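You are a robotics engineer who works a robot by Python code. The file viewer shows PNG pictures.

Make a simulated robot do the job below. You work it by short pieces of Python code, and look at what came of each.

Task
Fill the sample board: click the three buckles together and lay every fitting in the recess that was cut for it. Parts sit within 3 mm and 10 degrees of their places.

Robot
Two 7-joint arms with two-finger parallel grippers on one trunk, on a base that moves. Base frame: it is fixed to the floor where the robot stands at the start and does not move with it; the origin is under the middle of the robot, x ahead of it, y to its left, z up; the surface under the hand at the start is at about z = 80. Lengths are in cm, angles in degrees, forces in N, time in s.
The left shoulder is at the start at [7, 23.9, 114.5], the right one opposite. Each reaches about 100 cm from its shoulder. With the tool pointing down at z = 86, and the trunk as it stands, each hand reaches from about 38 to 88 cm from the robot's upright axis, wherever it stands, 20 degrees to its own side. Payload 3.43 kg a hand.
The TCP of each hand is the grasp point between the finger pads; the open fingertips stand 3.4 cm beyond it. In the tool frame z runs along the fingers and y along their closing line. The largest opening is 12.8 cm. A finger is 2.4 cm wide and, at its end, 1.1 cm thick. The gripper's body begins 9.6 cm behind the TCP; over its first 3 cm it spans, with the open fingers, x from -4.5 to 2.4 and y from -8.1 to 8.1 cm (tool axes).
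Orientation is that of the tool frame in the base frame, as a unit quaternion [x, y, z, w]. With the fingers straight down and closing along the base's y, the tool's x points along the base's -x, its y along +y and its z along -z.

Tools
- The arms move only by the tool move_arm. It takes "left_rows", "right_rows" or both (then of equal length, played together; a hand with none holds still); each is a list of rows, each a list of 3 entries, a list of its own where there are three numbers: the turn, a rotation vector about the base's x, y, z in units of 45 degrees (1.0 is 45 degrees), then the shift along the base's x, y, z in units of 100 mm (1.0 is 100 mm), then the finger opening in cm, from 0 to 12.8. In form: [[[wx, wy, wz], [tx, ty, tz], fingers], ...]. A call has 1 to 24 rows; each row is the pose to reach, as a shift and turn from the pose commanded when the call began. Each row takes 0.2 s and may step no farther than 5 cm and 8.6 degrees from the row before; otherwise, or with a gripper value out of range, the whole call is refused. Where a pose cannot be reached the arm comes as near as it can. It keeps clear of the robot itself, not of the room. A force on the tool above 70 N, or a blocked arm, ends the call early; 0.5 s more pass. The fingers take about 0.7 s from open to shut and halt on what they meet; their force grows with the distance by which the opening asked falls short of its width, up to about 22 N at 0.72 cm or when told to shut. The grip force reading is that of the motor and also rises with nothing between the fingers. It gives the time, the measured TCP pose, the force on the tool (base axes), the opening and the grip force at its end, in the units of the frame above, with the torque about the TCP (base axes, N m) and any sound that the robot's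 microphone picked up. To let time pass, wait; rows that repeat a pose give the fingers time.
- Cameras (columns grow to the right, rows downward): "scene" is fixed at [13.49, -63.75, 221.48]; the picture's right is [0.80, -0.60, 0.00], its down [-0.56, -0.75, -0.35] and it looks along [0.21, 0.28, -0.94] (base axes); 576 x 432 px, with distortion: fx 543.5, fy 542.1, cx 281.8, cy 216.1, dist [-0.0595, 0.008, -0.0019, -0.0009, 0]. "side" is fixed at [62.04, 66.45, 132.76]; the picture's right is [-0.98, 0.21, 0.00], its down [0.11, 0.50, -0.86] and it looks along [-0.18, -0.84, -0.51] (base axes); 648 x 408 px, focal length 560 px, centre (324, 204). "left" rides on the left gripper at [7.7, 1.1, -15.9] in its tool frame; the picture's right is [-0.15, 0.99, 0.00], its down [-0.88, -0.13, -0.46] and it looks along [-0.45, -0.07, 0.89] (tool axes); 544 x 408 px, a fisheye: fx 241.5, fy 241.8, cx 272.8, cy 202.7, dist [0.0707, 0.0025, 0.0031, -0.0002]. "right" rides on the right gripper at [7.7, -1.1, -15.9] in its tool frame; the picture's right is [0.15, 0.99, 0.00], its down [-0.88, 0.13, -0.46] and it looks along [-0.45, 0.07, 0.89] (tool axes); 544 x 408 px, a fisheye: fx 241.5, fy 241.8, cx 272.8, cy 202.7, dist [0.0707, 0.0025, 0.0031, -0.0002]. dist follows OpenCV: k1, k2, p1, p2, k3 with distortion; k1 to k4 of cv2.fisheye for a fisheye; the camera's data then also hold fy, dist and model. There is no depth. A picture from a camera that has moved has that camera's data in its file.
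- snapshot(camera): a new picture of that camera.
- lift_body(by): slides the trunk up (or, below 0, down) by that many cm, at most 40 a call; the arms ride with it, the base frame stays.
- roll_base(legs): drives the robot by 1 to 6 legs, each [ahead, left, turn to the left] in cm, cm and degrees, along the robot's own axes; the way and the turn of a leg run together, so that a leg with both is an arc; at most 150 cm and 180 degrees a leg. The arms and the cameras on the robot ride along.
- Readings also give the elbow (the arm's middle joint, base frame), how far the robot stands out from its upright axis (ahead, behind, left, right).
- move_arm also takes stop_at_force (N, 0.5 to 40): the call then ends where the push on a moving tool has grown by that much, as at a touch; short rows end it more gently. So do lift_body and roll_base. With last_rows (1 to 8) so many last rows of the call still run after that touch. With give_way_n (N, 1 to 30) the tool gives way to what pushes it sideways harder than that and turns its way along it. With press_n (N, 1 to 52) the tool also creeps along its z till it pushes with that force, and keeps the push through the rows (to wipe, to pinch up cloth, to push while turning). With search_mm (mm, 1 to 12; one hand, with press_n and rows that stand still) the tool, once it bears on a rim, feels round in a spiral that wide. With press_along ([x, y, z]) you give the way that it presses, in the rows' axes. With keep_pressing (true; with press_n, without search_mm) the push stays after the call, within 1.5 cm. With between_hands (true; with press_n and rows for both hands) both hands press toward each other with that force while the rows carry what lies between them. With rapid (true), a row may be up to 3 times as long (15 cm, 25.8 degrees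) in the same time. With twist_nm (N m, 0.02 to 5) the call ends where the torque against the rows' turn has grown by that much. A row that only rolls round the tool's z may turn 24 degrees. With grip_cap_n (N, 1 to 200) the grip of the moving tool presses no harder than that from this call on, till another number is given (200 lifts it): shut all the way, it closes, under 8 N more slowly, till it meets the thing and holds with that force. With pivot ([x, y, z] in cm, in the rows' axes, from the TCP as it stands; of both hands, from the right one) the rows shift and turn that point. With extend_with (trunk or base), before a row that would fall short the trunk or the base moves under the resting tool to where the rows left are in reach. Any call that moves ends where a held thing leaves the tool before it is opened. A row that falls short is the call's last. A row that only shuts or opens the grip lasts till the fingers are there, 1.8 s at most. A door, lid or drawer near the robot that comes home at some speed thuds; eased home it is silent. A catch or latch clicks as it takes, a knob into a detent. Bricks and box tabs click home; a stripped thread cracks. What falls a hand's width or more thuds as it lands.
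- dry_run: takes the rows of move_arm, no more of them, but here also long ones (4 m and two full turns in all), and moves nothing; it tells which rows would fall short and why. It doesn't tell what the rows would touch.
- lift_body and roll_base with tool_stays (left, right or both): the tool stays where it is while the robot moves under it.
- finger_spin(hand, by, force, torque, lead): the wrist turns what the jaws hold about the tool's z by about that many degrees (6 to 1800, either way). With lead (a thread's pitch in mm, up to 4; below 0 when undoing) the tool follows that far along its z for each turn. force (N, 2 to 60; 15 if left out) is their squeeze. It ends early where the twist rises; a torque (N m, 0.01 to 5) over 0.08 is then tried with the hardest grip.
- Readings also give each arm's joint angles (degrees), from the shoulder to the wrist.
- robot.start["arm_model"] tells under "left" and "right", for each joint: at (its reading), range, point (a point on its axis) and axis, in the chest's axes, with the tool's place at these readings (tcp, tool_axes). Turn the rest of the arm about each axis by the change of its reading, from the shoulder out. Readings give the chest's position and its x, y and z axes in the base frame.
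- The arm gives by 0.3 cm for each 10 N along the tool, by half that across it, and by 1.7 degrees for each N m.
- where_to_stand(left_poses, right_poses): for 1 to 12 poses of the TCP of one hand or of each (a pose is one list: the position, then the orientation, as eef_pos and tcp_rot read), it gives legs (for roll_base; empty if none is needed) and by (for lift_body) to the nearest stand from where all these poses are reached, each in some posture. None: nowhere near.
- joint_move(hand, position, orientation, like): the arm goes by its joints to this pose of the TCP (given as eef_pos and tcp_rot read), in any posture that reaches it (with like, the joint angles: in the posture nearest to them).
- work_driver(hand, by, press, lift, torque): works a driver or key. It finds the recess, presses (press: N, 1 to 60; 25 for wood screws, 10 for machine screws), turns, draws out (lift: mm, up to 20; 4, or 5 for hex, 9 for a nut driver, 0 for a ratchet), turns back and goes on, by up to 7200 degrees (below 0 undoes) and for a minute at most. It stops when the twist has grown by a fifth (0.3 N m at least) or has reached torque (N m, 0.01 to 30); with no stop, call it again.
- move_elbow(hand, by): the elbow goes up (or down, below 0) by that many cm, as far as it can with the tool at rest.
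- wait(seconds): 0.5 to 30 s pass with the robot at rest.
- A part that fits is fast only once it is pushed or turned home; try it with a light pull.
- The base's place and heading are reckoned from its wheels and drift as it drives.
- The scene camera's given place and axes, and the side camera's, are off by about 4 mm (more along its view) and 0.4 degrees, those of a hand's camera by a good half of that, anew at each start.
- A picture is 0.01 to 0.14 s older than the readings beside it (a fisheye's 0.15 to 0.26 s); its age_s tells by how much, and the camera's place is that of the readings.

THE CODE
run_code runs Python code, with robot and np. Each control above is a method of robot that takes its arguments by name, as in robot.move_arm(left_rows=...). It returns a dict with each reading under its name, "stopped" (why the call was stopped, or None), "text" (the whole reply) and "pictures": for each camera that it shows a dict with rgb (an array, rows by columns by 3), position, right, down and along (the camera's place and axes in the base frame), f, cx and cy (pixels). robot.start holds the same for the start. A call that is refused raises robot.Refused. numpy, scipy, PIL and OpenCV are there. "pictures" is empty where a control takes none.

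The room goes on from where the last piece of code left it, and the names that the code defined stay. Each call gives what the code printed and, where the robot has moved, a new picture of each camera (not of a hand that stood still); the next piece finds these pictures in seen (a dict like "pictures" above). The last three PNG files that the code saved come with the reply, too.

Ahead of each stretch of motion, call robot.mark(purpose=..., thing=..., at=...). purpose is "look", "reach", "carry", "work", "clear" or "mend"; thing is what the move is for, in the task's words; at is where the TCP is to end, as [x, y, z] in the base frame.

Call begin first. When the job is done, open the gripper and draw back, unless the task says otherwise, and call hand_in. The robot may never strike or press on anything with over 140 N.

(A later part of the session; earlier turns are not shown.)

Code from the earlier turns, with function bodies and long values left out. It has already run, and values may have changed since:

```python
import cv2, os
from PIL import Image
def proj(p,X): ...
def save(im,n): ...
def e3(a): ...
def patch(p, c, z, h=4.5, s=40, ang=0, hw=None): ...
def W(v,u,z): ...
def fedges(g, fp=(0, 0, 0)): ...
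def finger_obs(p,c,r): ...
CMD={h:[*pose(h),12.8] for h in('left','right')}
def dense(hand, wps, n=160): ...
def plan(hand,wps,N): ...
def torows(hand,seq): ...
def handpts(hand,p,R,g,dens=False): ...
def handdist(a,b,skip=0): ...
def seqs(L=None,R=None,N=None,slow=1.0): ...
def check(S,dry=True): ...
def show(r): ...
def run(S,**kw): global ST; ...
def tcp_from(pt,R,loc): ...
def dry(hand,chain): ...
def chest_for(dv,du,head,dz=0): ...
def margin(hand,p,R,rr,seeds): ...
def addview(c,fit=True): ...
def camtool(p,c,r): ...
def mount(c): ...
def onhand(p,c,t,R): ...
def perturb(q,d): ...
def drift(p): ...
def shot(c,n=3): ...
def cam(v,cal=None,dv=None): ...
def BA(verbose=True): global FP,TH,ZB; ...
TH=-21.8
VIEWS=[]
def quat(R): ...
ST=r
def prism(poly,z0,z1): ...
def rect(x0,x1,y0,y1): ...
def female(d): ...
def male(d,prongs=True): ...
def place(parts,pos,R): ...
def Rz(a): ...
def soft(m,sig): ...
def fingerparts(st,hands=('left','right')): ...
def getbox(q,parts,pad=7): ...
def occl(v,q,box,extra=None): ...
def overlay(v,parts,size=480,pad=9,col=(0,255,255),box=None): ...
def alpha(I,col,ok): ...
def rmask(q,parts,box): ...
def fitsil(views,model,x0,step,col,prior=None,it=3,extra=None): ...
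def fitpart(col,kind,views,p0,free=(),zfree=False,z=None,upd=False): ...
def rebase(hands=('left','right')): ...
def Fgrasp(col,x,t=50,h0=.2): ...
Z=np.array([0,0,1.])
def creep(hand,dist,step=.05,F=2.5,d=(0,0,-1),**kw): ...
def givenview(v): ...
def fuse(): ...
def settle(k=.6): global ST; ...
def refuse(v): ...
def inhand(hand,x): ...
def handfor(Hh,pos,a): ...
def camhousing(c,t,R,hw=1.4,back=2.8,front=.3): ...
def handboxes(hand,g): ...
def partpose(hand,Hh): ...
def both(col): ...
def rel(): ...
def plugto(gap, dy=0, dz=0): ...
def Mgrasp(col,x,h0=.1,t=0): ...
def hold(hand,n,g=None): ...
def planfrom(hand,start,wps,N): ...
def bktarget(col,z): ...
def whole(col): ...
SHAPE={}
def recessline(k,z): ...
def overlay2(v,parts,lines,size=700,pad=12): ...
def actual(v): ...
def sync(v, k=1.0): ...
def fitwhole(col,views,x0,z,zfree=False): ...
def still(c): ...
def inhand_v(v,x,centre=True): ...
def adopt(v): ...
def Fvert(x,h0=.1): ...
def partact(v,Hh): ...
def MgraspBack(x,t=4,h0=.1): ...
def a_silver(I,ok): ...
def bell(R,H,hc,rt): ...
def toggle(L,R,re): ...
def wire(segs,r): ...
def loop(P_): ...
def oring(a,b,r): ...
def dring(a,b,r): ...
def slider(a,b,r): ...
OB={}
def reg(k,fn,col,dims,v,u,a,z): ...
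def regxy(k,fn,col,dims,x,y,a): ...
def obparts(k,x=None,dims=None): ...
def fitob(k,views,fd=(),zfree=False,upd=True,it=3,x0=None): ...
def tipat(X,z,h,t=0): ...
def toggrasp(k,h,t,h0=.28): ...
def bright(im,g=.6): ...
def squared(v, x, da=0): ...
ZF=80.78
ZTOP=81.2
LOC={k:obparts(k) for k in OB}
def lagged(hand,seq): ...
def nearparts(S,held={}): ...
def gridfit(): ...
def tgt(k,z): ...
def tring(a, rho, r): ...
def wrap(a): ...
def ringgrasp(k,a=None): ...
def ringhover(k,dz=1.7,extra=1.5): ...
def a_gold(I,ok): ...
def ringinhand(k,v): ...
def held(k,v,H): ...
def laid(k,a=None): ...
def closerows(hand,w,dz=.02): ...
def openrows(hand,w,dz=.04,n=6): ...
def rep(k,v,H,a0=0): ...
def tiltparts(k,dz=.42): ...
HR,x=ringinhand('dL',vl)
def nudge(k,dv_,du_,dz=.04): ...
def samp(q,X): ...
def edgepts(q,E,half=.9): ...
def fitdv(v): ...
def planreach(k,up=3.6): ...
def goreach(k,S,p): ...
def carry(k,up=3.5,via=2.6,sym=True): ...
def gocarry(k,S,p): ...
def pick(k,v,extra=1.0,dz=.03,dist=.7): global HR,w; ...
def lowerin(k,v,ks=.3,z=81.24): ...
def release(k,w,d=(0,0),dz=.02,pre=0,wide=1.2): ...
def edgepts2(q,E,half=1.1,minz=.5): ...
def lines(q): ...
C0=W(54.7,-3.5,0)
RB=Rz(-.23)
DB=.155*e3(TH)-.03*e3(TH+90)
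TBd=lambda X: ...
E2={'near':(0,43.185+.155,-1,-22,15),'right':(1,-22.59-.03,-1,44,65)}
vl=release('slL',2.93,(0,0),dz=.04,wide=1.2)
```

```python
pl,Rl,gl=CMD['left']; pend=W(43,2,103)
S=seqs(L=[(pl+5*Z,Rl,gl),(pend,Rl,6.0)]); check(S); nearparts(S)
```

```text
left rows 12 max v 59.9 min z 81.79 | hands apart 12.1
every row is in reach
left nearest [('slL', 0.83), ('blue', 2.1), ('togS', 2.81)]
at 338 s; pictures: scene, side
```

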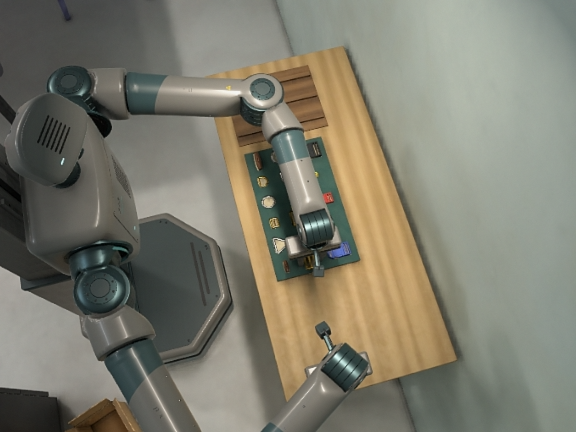

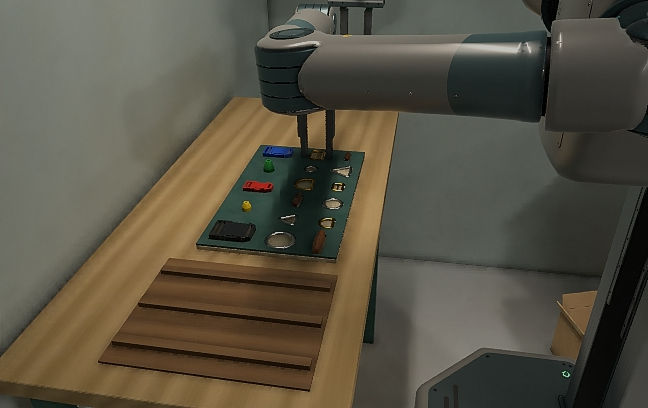

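```python
robot.mark(purpose='clear',thing='the filled sample board',at=[float(x) for x in pend])
run(S); settle()
fl={'cam':'left','p':shot('left',8),'st':{k:x for k,x in ST.items() if k!='pictures'}}; fs={'cam':'side','p':shot('side',8)}; fc={'cam':'scene','p':shot('scene',8)}
cb=W(54.85,-3.5,ZTOP)
save(bright(patch(cam(fl),cb,81.15,13,40,TH,21),.8),'a.png')
save(bright(np.array(Image.fromarray(fs['p']['rgb']).crop((185,135,375,270)).resize((1520,1080),Image.BICUBIC)),.7),'b.png')
save(bright(patch(cam(fc),cb,81.15,13,40,TH,21),.8),'c.png')
```

```text
left [ 40.61 -14.19 103.  ] err [-0.07 -0.11  0.  ] [ 0.03  0.19 -0.06] gap 5.96 grip 0.0 F [-0.7, -0.5, -0.5] T [0.02, 0.03, 0.01] q [ 98  19 -77 122 -76  99  14] elb [ 58  15 121]
right [ 27.09 -64.58  96.03] err [-0.03  0.04  0.  ] [ 0.1  -0.08 -0.08] gap 3.91 grip 0.1 F [0.3, -0.2, 0.3] T [-0.01, -0.01, 0.0] q [ 83  78 -72 111 -88 100 -57] elb [ -6 -67 114]
stopped: None | time_s: 340.8 / left joints allow a turn about the tool's z of: [190.0, -220.0]
at 341 s; pictures: scene, left, side, a.png, b.png, c.png
```

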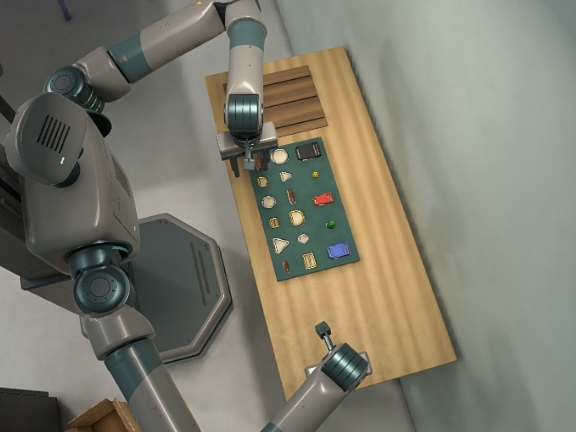

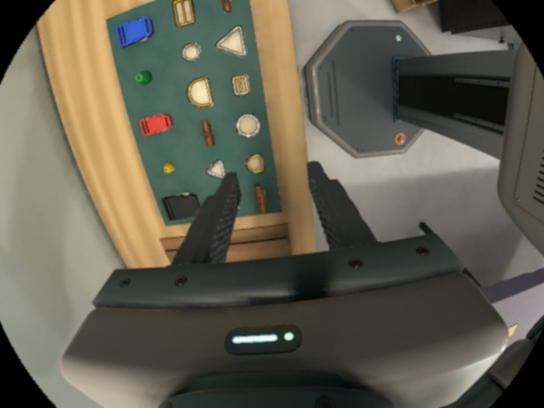

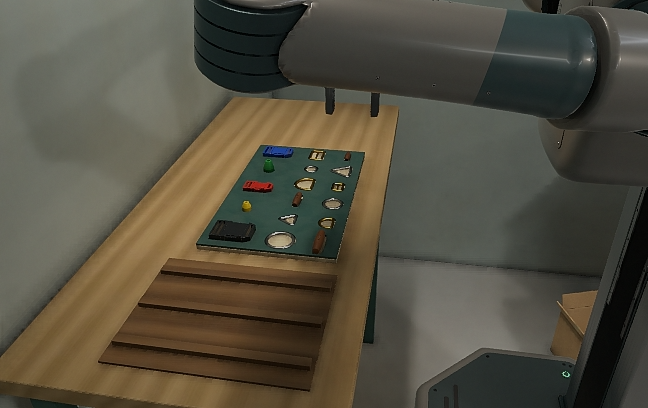

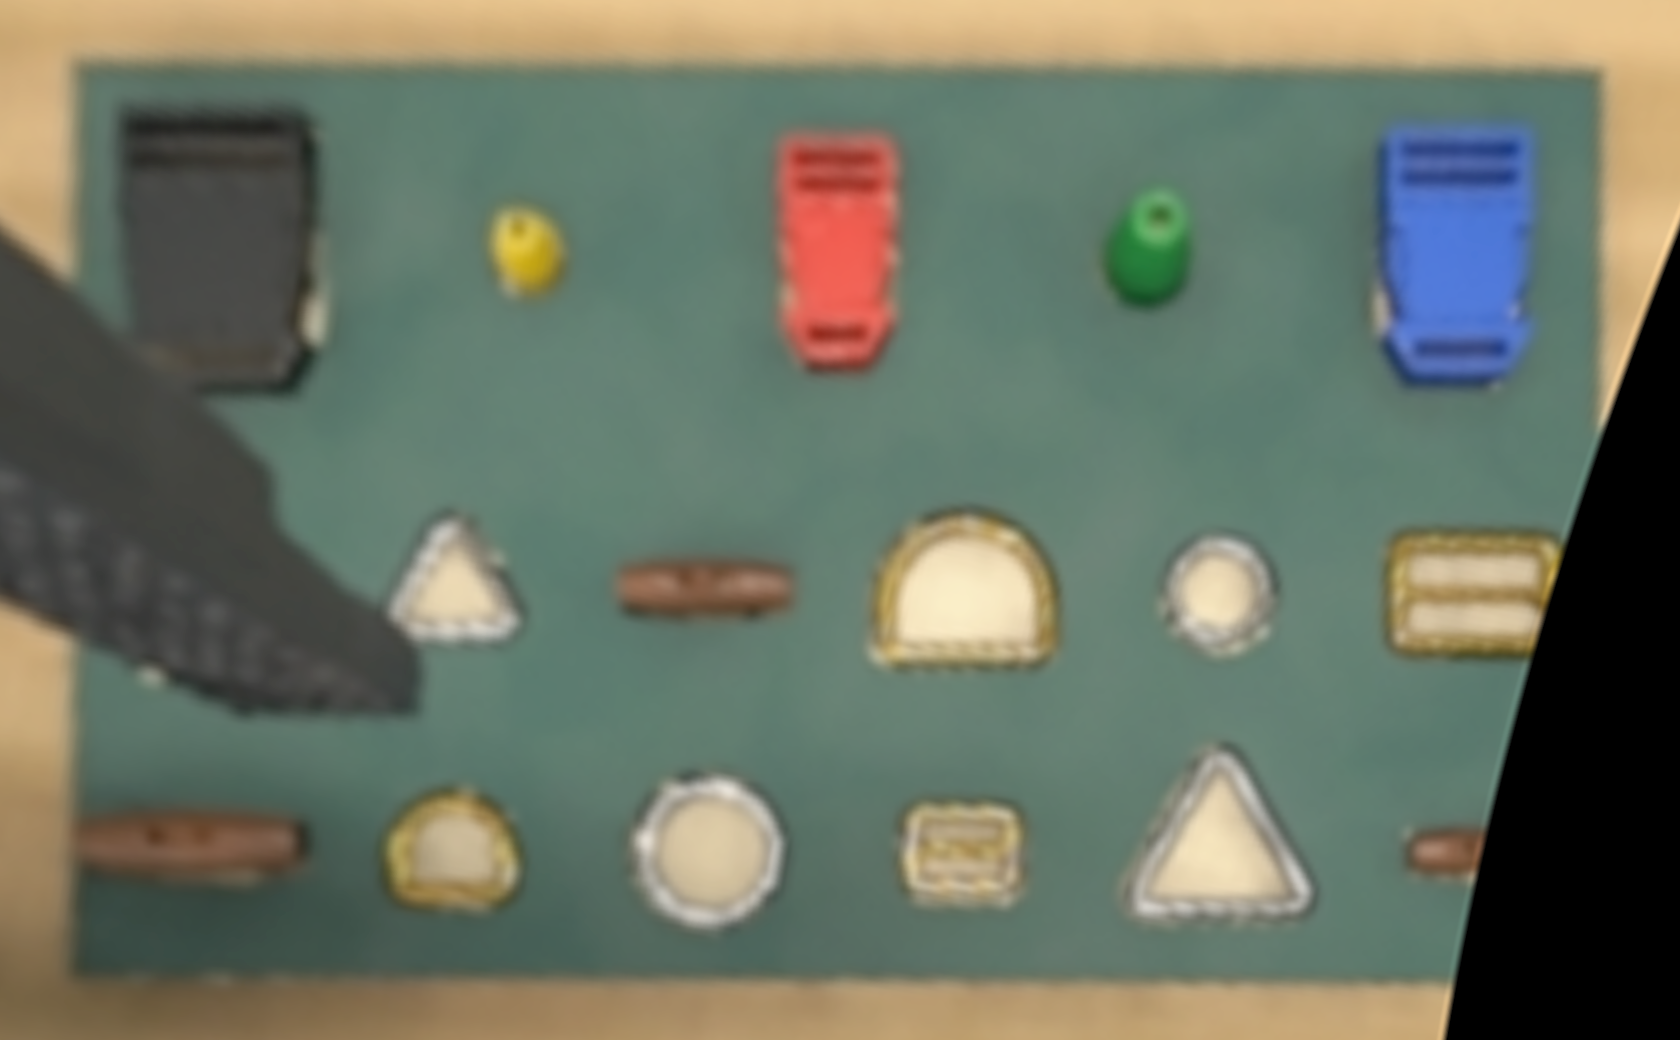

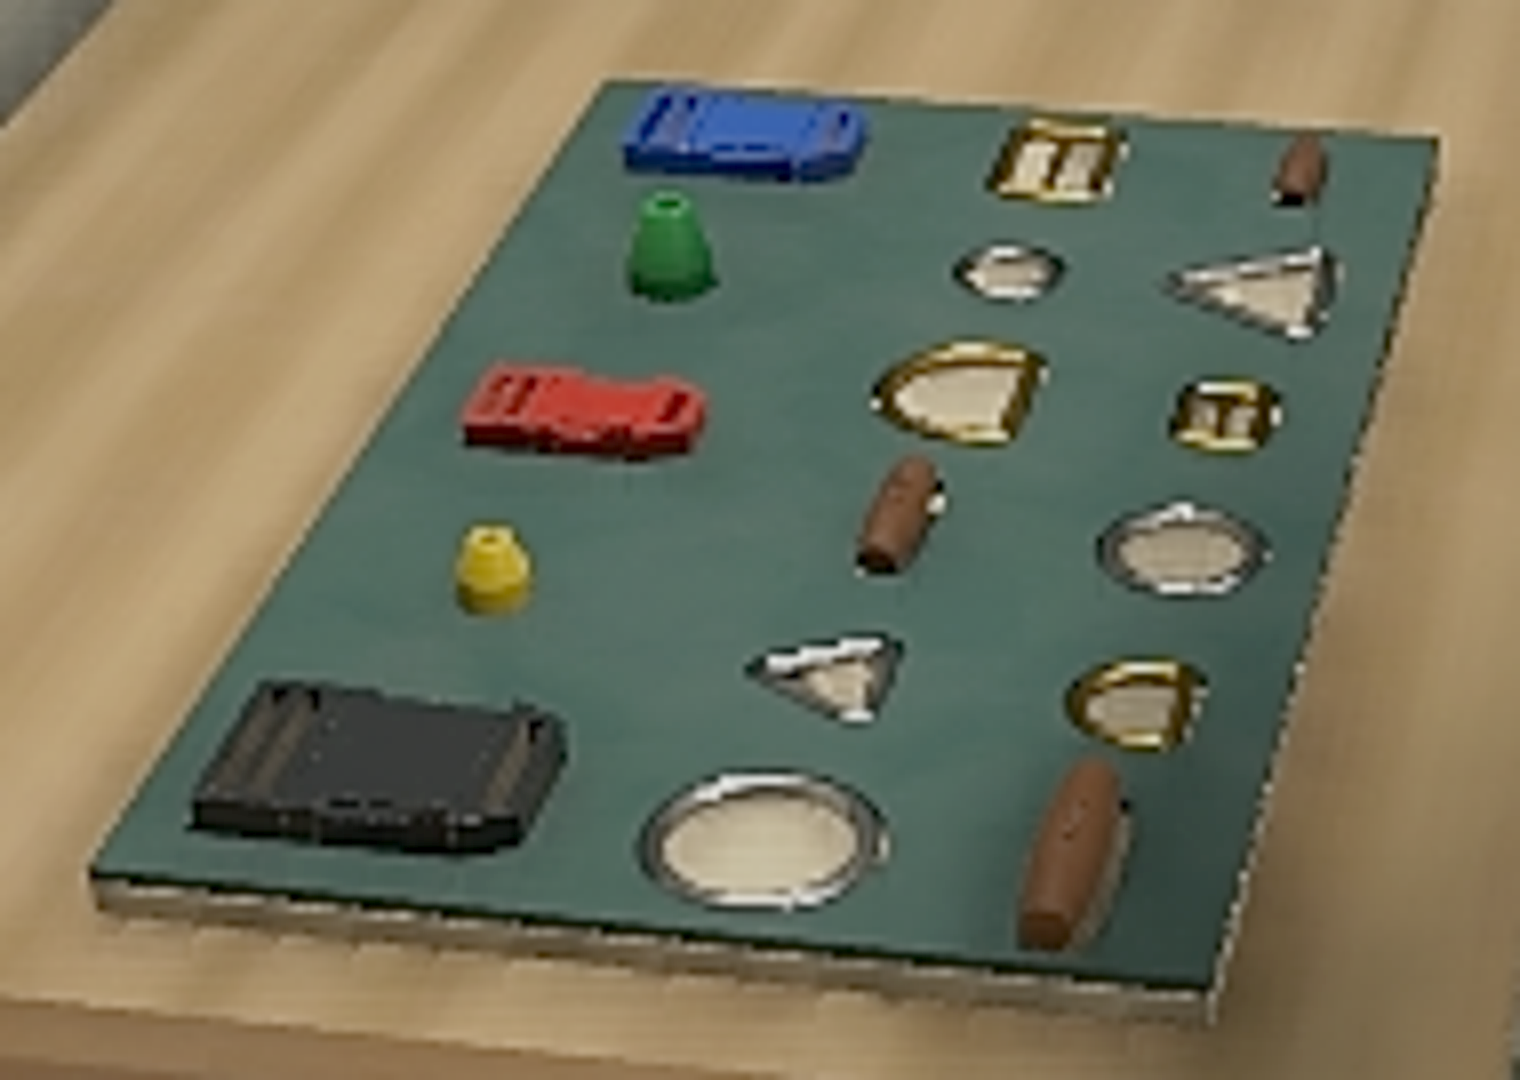

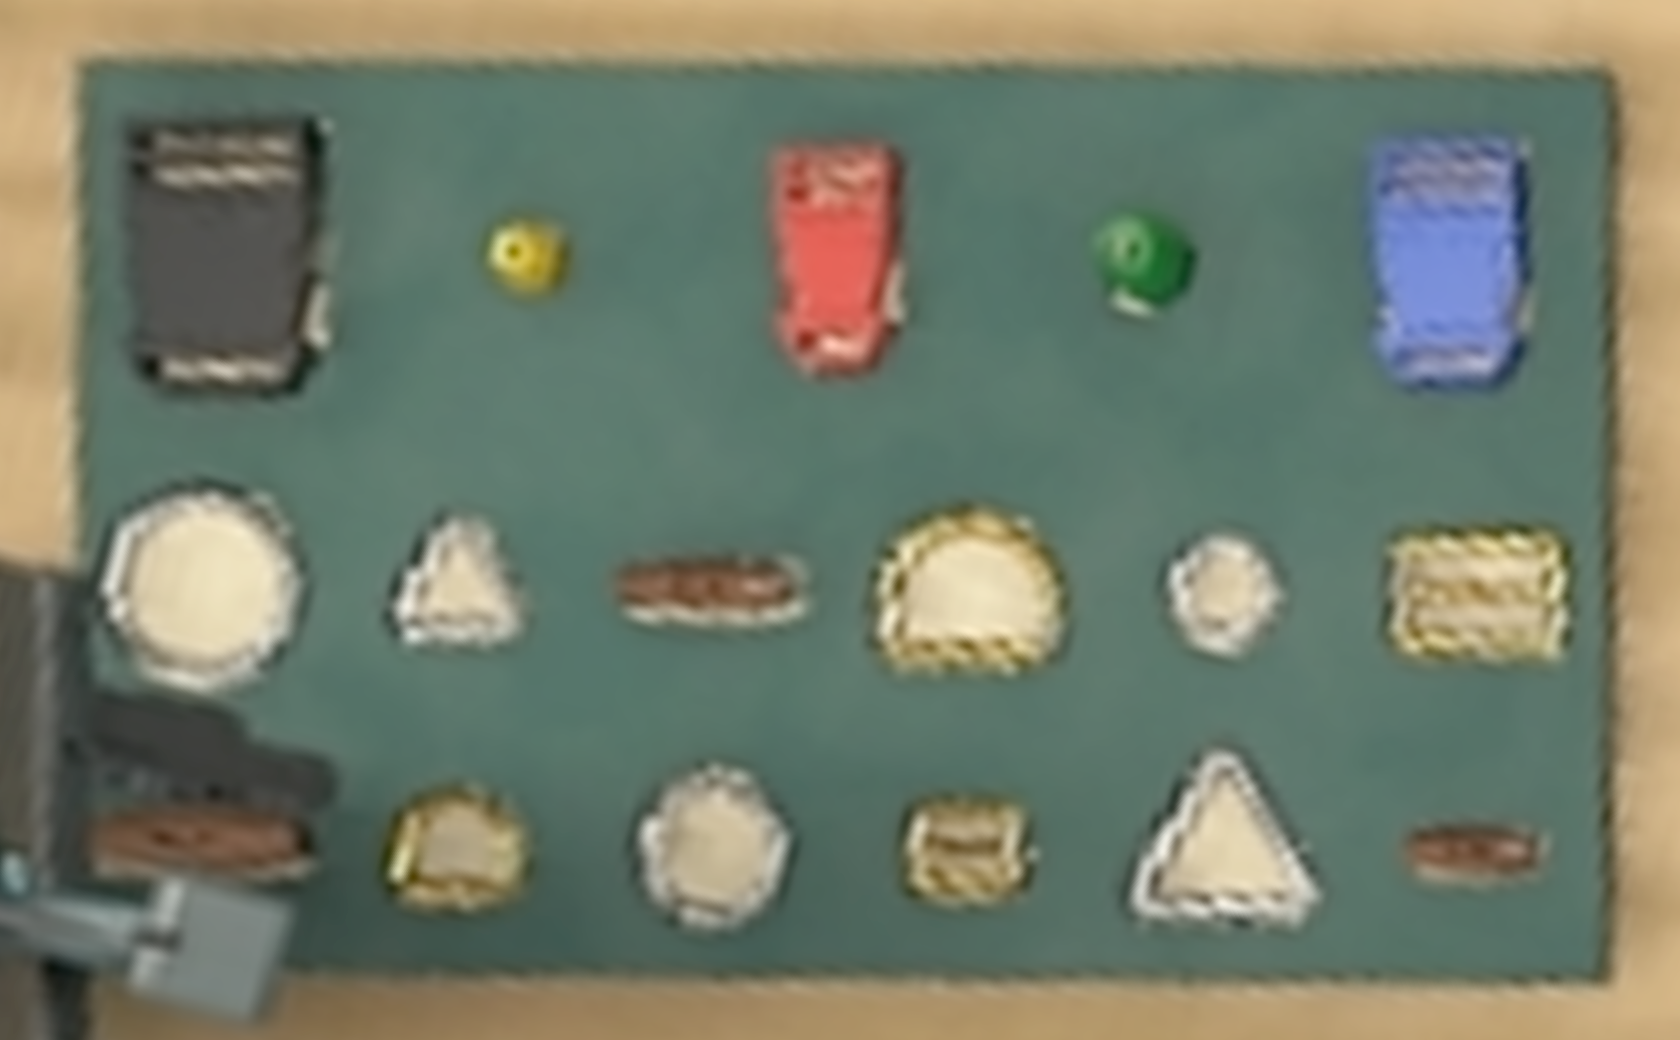

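```python
E2['right']=(1,-22.62,-1,44,65)
fl['obs']={}; print(np.round(fitdv(fl),2),fl.get('edges'))
o3,L3=lines(cam(fc)); o4,L4=lines(cam(fl))
rows=[]
for v in (fl,fs,fc):
    rows.append(np.concatenate([bright(overlay2(v,LOC[k],[recessline(k,ZTOP)],500,pad=5),.7) for k in('togL','togM','togS')],1))
save(np.concatenate(rows,0),'a.png')
q_=cam(fs); box=(185,135,375,270); s=8
im=bright(np.array(Image.fromarray(q_['rgb']).crop(box).resize((1520,1080),Image.BICUBIC)),.7)
for k,parts in LOC.items():
    m=np.zeros(im.shape[:2],np.uint8)
    for x in parts:
        U=(proj(q_,x)-np.array(box[:2])+.5)*s-.5; cv2.fillConvexPoly(m,cv2.convexHull(np.round(U*16).astype(np.int32)),255,cv2.LINE_8,4)
    for c_ in cv2.findContours(m,cv2.RETR_LIST,cv2.CHAIN_APPROX_NONE)[0]: cv2.polylines(im,[c_],True,(0,255,255),1,cv2.LINE_AA)
save(im,'b.png'); print(len(LOC),sorted(LOC))
for k in('togL','togM','togS'): print(k,SHAPE[k].min(0),SHAPE[k].max(0))
```

```text
[ 0.01 -0.    0.   -0.02 -0.04  0.11] {'near': 27, 'right': 2}
   near 65 t -22..10 val 43.331 slope 0.48 deg
   far 73 t -22..14 val 66.281 slope 0.35 deg
   right 36 t 44..64 val -22.997 slope -0.37 deg
   left 20 t 55..64 val 15.610 slope -0.38 deg
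   near 65 t -18..14 val 43.336 slope 0.23 deg
   far 64 t -22..10 val 66.287 slope 0.16 deg
   left 13 t 44..62 val 15.708 slope -0.10 deg
17 ['bellL', 'bellS', 'black', 'blue', 'dL', 'dS', 'oL', 'oM', 'oS', 'red', 'slL', 'slS', 'togL', 'togM', 'togS', 'triL', 'triS']
togL [-0.82179807 -2.78814017] [0.84221876 2.76100529]
togM [-0.76822459 -2.23047444] [0.77841319 2.20393608]
togS [-0.67125688 -1.6241167 ] [0.6728756  1.63686937]
at 341 s; pictures: a.png, b.png
```

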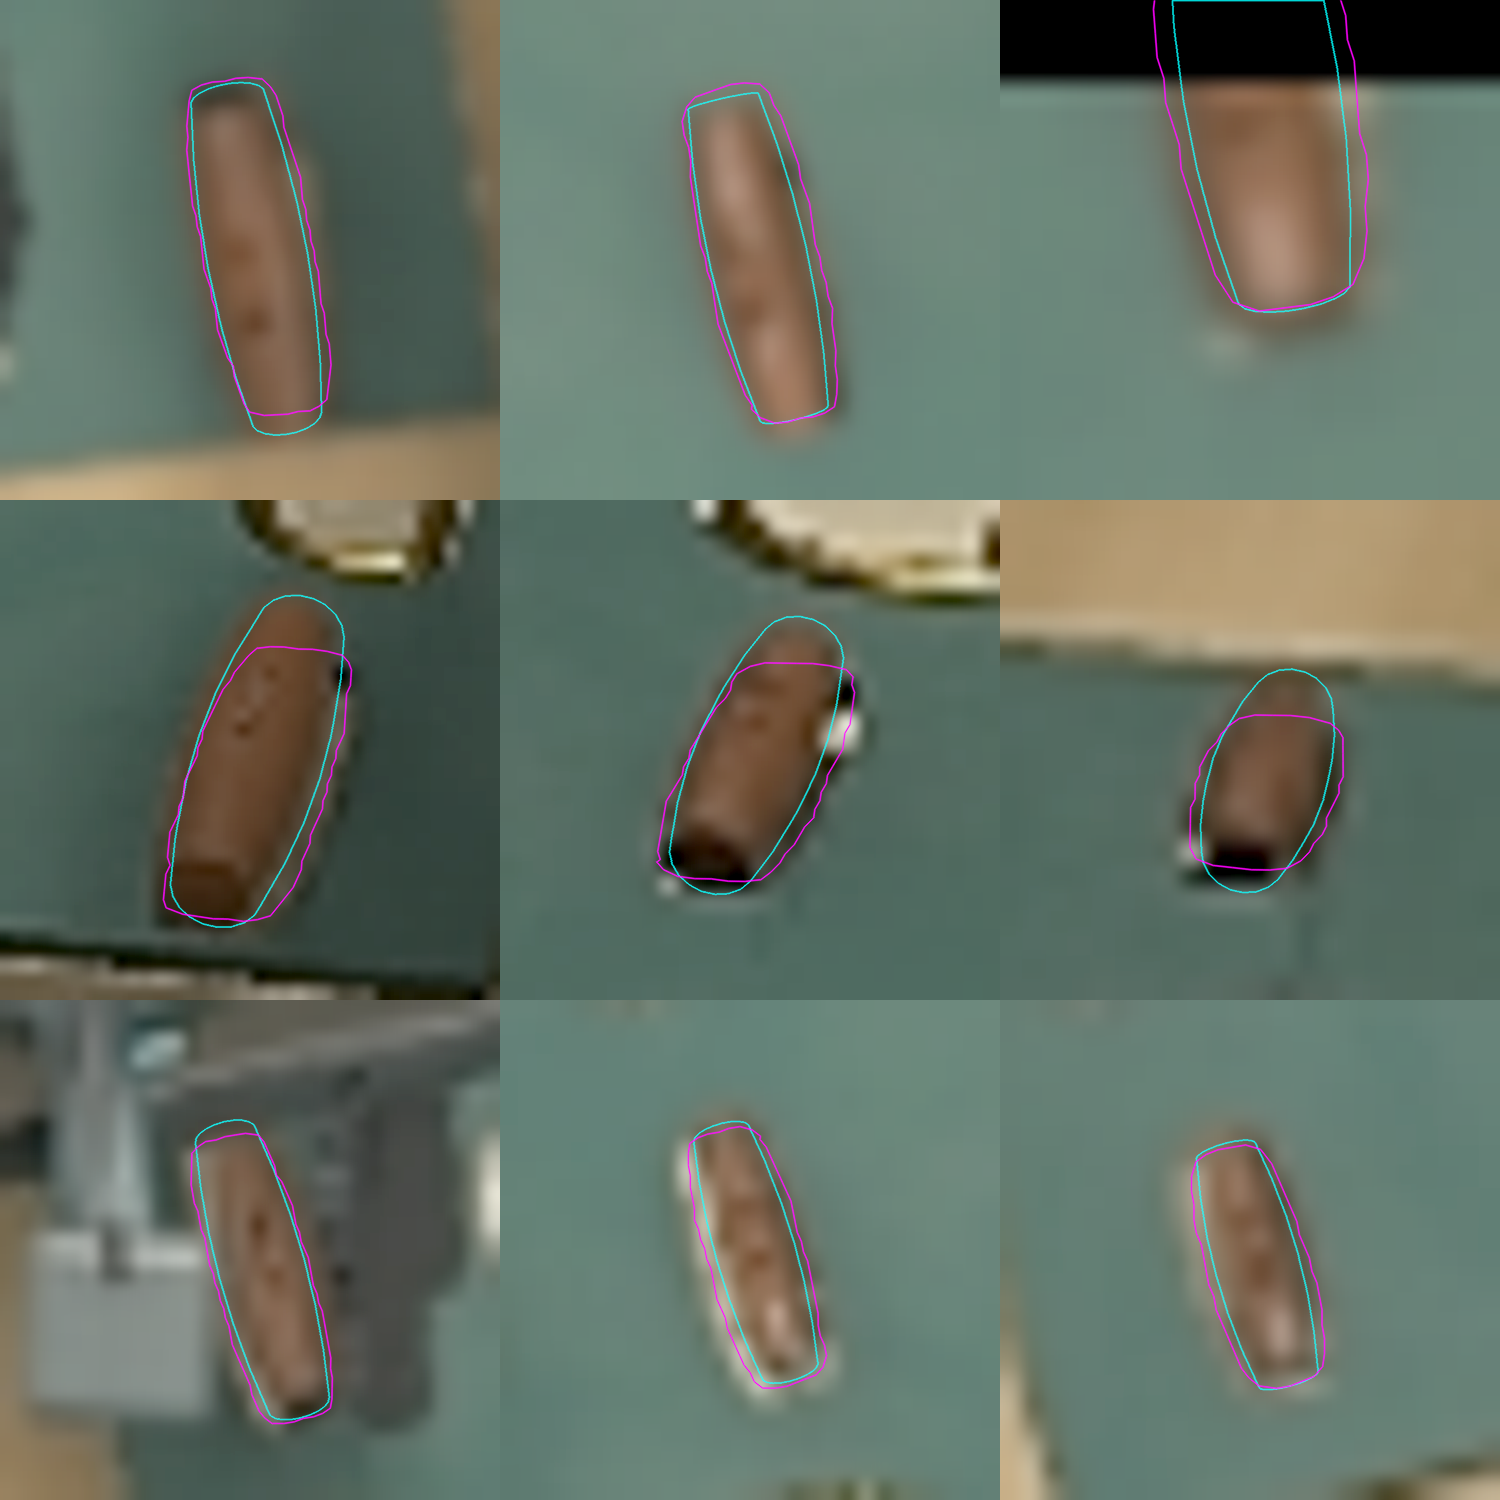

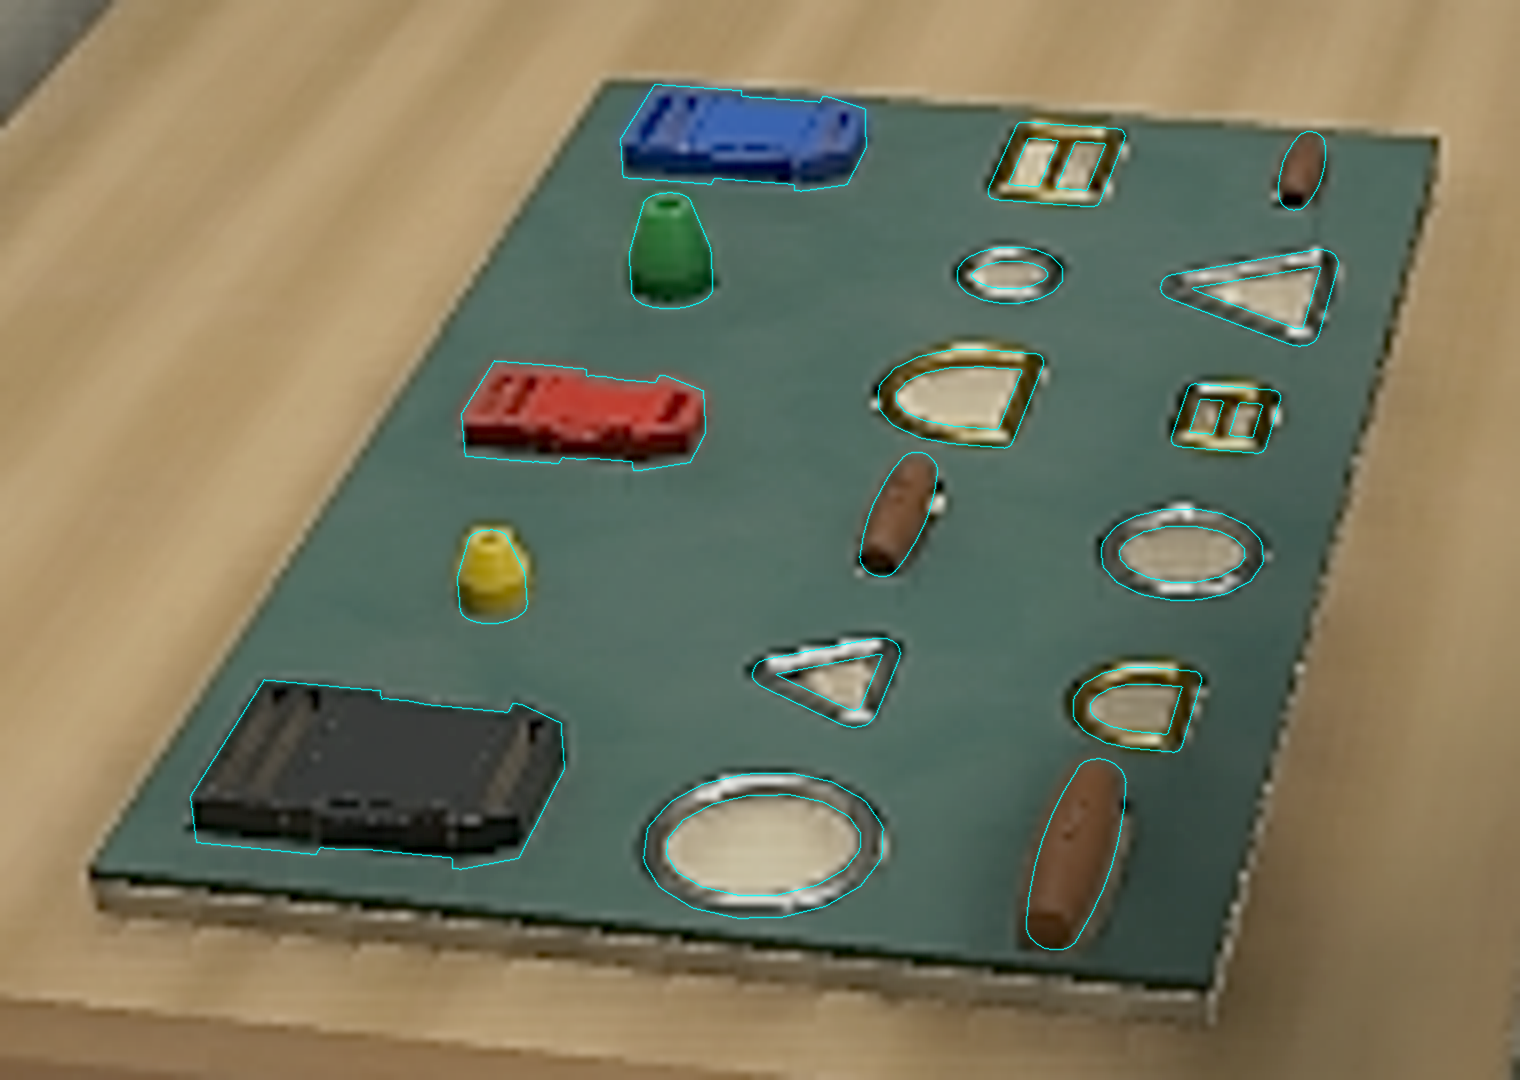

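```python
TBi=lambda X:(np.asarray(X)-C0-DB)@RB+C0
i_shift=next(i for i,v in enumerate(VIEWS) if not v.get('off'))-1
print(len(VIEWS),i_shift)
def togview(k,v,moved):
    q=cam(v); X0=tgt(k,ZF); X0=X0 if moved else TBi(X0)
    L_,r0,r1=OB[k]['dims']; L_={'togL':5.4,'togM':4.2,'togS':3.1}[k]; C=X0+r0*Z; ax=e3(TH+90); lat=e3(TH)
    d=q['position']-C; dn=d-(d@ax)*ax; dn/=np.linalg.norm(dn); n=np.cross(ax,dn); n*=np.sign(n@lat)
    va=np.degrees(np.arctan2(dn@lat,dn[2]))
    s=np.linspace(-1.25,1.25,51); offs=[]
    for t in np.linspace(-.36*L_,.36*L_,13):
        c,ok=samp(q,C+t*ax+s[:,None]*n)
        if not ok: return None
        al=(c[:,0]-c[:,1])/(c[:,0]+c[:,1]+1)
        if al[:3].mean()>-.04 or al[-3:].mean()>-.04: continue
        hi=np.median(al[19:32]); 
        if hi<.12: continue
        m=np.clip((al-.06)/(hi*.8-.06),0,1); offs.append((t,(m*s).sum()/m.sum(),m.sum()*.05))
    if len(offs)<8: return None
    o=np.array(offs); f=np.polyfit(o[:,0],o[:,1],1)
    ph=np.radians(np.linspace(-60,60,121)); ts=np.linspace(-1.2,1.2,121)
    T,PH=np.meshgrid(ts,ph,indexing='ij'); rr=r0-(r0-r1)*(2*T/L_)**2
    X=C+T[...,None]*ax+(f[1]+f[0]*T)[...,None]*n+rr[...,None]*(np.sin(PH)[...,None]*lat+np.cos(PH)[...,None]*Z)
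    uv=proj(q,X).astype(np.float32); im=cv2.remap(q['rgb'],uv[...,0],uv[...,1],cv2.INTER_CUBIC).astype(float)
    im=np.clip(im*170/np.percentile(im[...,0],90),0,255).astype(np.uint8); im=cv2.resize(im,(242,242),interpolation=cv2.INTER_CUBIC)
    for a_ in(-10,0,10): 
        for y0,y1 in((0,30),(105,137),(212,242)): cv2.line(im,(121+2*a_,y0),(121+2*a_,y1),(0,255,255) if a_==0 else (255,0,255),1)
    return dict(off=f[1]/(n@lat),yaw=np.degrees(f[0]),va=va,dist=np.linalg.norm(d),im=im,wd=o[:,2].mean())
out={}
first={'togL':83,'togS':82,'togM':93}
for k in('togL','togM','togS'):
    out[k]=[]
    for i,v in list(enumerate(VIEWS))+[(999,fl)]:
        if v['cam'] not in('left','right') or i<first[k]: continue
        r=togview(k,v,i>=i_shift)
        if r and r['dist']<(30 if i<999 else 60) and abs(r['va'])<35:
            print(k,i,v['cam'],'view %.0f dist %.0f off %.2f yaw %.1f width %.2f'%(r['va'],r['dist'],r['off'],r['yaw'],r['wd']))
            cv2.putText(r['im'],'%s %d va%.0f'%(k,i,r['va']),(3,236),0,.45,(255,255,255),1); out[k].append(r['im'])
rows=[]
for k in out:
    ims=out[k]; idx=np.unique(np.round(np.linspace(0,len(ims)-1,7)).astype(int)); ims=[ims[j] for j in idx]; ims+=[np.zeros((242,242,3),np.uint8)]*(7-len(ims)); rows.append(np.concatenate(ims,1))
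save(np.concatenate(rows,0),'a.png')
```

```text
134 115
togL 83 left view -2 dist 24 off 0.03 yaw -0.0 width 1.43
togL 85 left view -3 dist 24 off 0.04 yaw 1.0 width 1.43
togL 87 left view -3 dist 24 off 0.02 yaw 0.5 width 1.43
togL 89 left view -3 dist 24 off 0.08 yaw 0.8 width 1.47
togL 100 left view 26 dist 23 off 0.09 yaw -0.0 width 1.36
togL 101 left view 26 dist 22 off 0.08 yaw 0.1 width 1.37
togL 102 left view 15 dist 22 off 0.06 yaw 0.2 width 1.36
togL 103 left view 16 dist 21 off 0.06 yaw 0.3 width 1.33
togL 104 left view 16 dist 21 off 0.05 yaw -0.1 width 1.35
togL 107 left view 16 dist 25 off 0.07 yaw -0.4 width 1.36
togL 108 left view 17 dist 24 off 0.08 yaw -0.2 width 1.36
togL 109 left view 17 dist 24 off 0.10 yaw 0.1 width 1.36
togL 999 left view -7 dist 42 off 0.03 yaw 0.2 width 1.38
togM 95 right view -3 dist 20 off 0.01 yaw 0.4 width 1.02
togM 96 left view -3 dist 25 off -0.07 yaw -0.1 width 1.07
togM 97 left view -3 dist 24 off -0.07 yaw -0.6 width 1.07
togM 98 left view -3 dist 24 off -0.03 yaw -0.3 width 1.03
togM 102 left view -3 dist 21 off -0.06 yaw 0.0 width 1.15
togM 107 left view -2 dist 20 off -0.02 yaw 0.2 width 1.14
togM 108 left view -2 dist 19 off -0.02 yaw 0.2 width 1.16
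togM 109 left view -2 dist 19 off 0.01 yaw 0.1 width 1.17
togM 110 left view -2 dist 19 off -0.02 yaw 0.4 width 1.14
togM 113 left view -20 dist 23 off 0.01 yaw -0.1 width 1.15
togM 114 left view -21 dist 22 off 0.02 yaw -0.1 width 1.14
togM 115 left view -22 dist 22 off -0.16 yaw 0.0 width 1.17
togM 116 left view -22 dist 22 off -0.02 yaw 0.2 width 1.17
togM 999 left view -16 dist 40 off -0.01 yaw 0.2 width 1.10
togS 82 right view -2 dist 21 off 0.01 yaw -0.4 width 0.97
togS 120 left view 15 dist 21 off -0.02 yaw 0.4 width 0.99
togS 121 left view 16 dist 20 off -0.01 yaw 0.3 width 0.98
togS 122 left view 16 dist 20 off 0.00 yaw 0.4 width 0.99
togS 125 left view -1 dist 20 off -0.01 yaw 0.1 width 0.99
togS 126 left view -1 dist 20 off -0.00 yaw -0.1 width 0.99
togS 127 left view -1 dist 19 off -0.01 yaw 0.3 width 0.98
togS 130 left view 15 dist 22 off -0.03 yaw 0.1 width 0.98
togS 131 left view 15 dist 22 off -0.02 yaw 0.8 width 0.96
togS 132 left view 15 dist 22 off -0.01 yaw 1.0 width 0.95
togS 133 left view 16 dist 22 off -0.01 yaw 0.7 width 0.95
at 341 s; pictures: a.png
```

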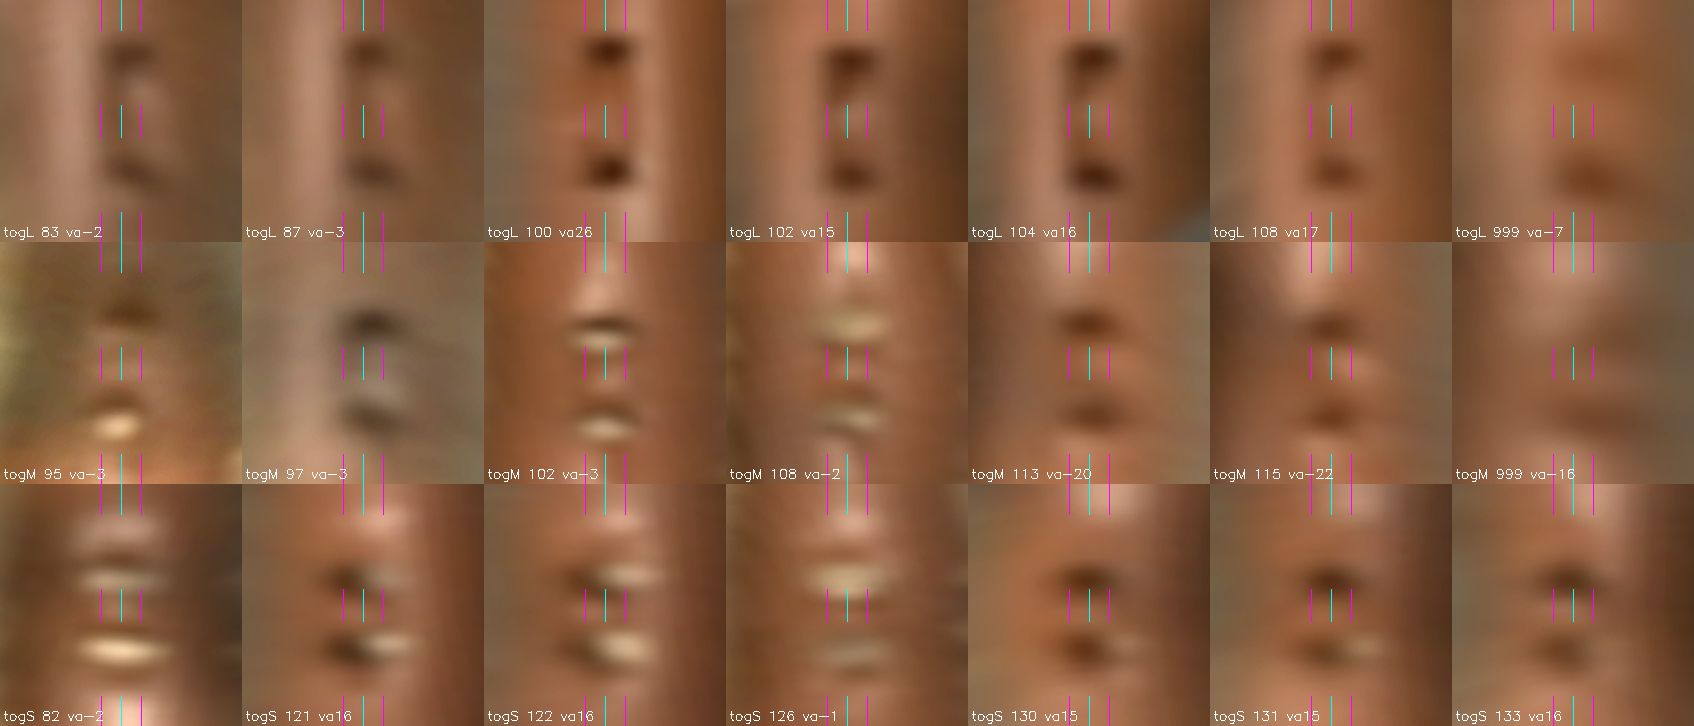

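Request:
hand_in()

```text
Handed in.
```

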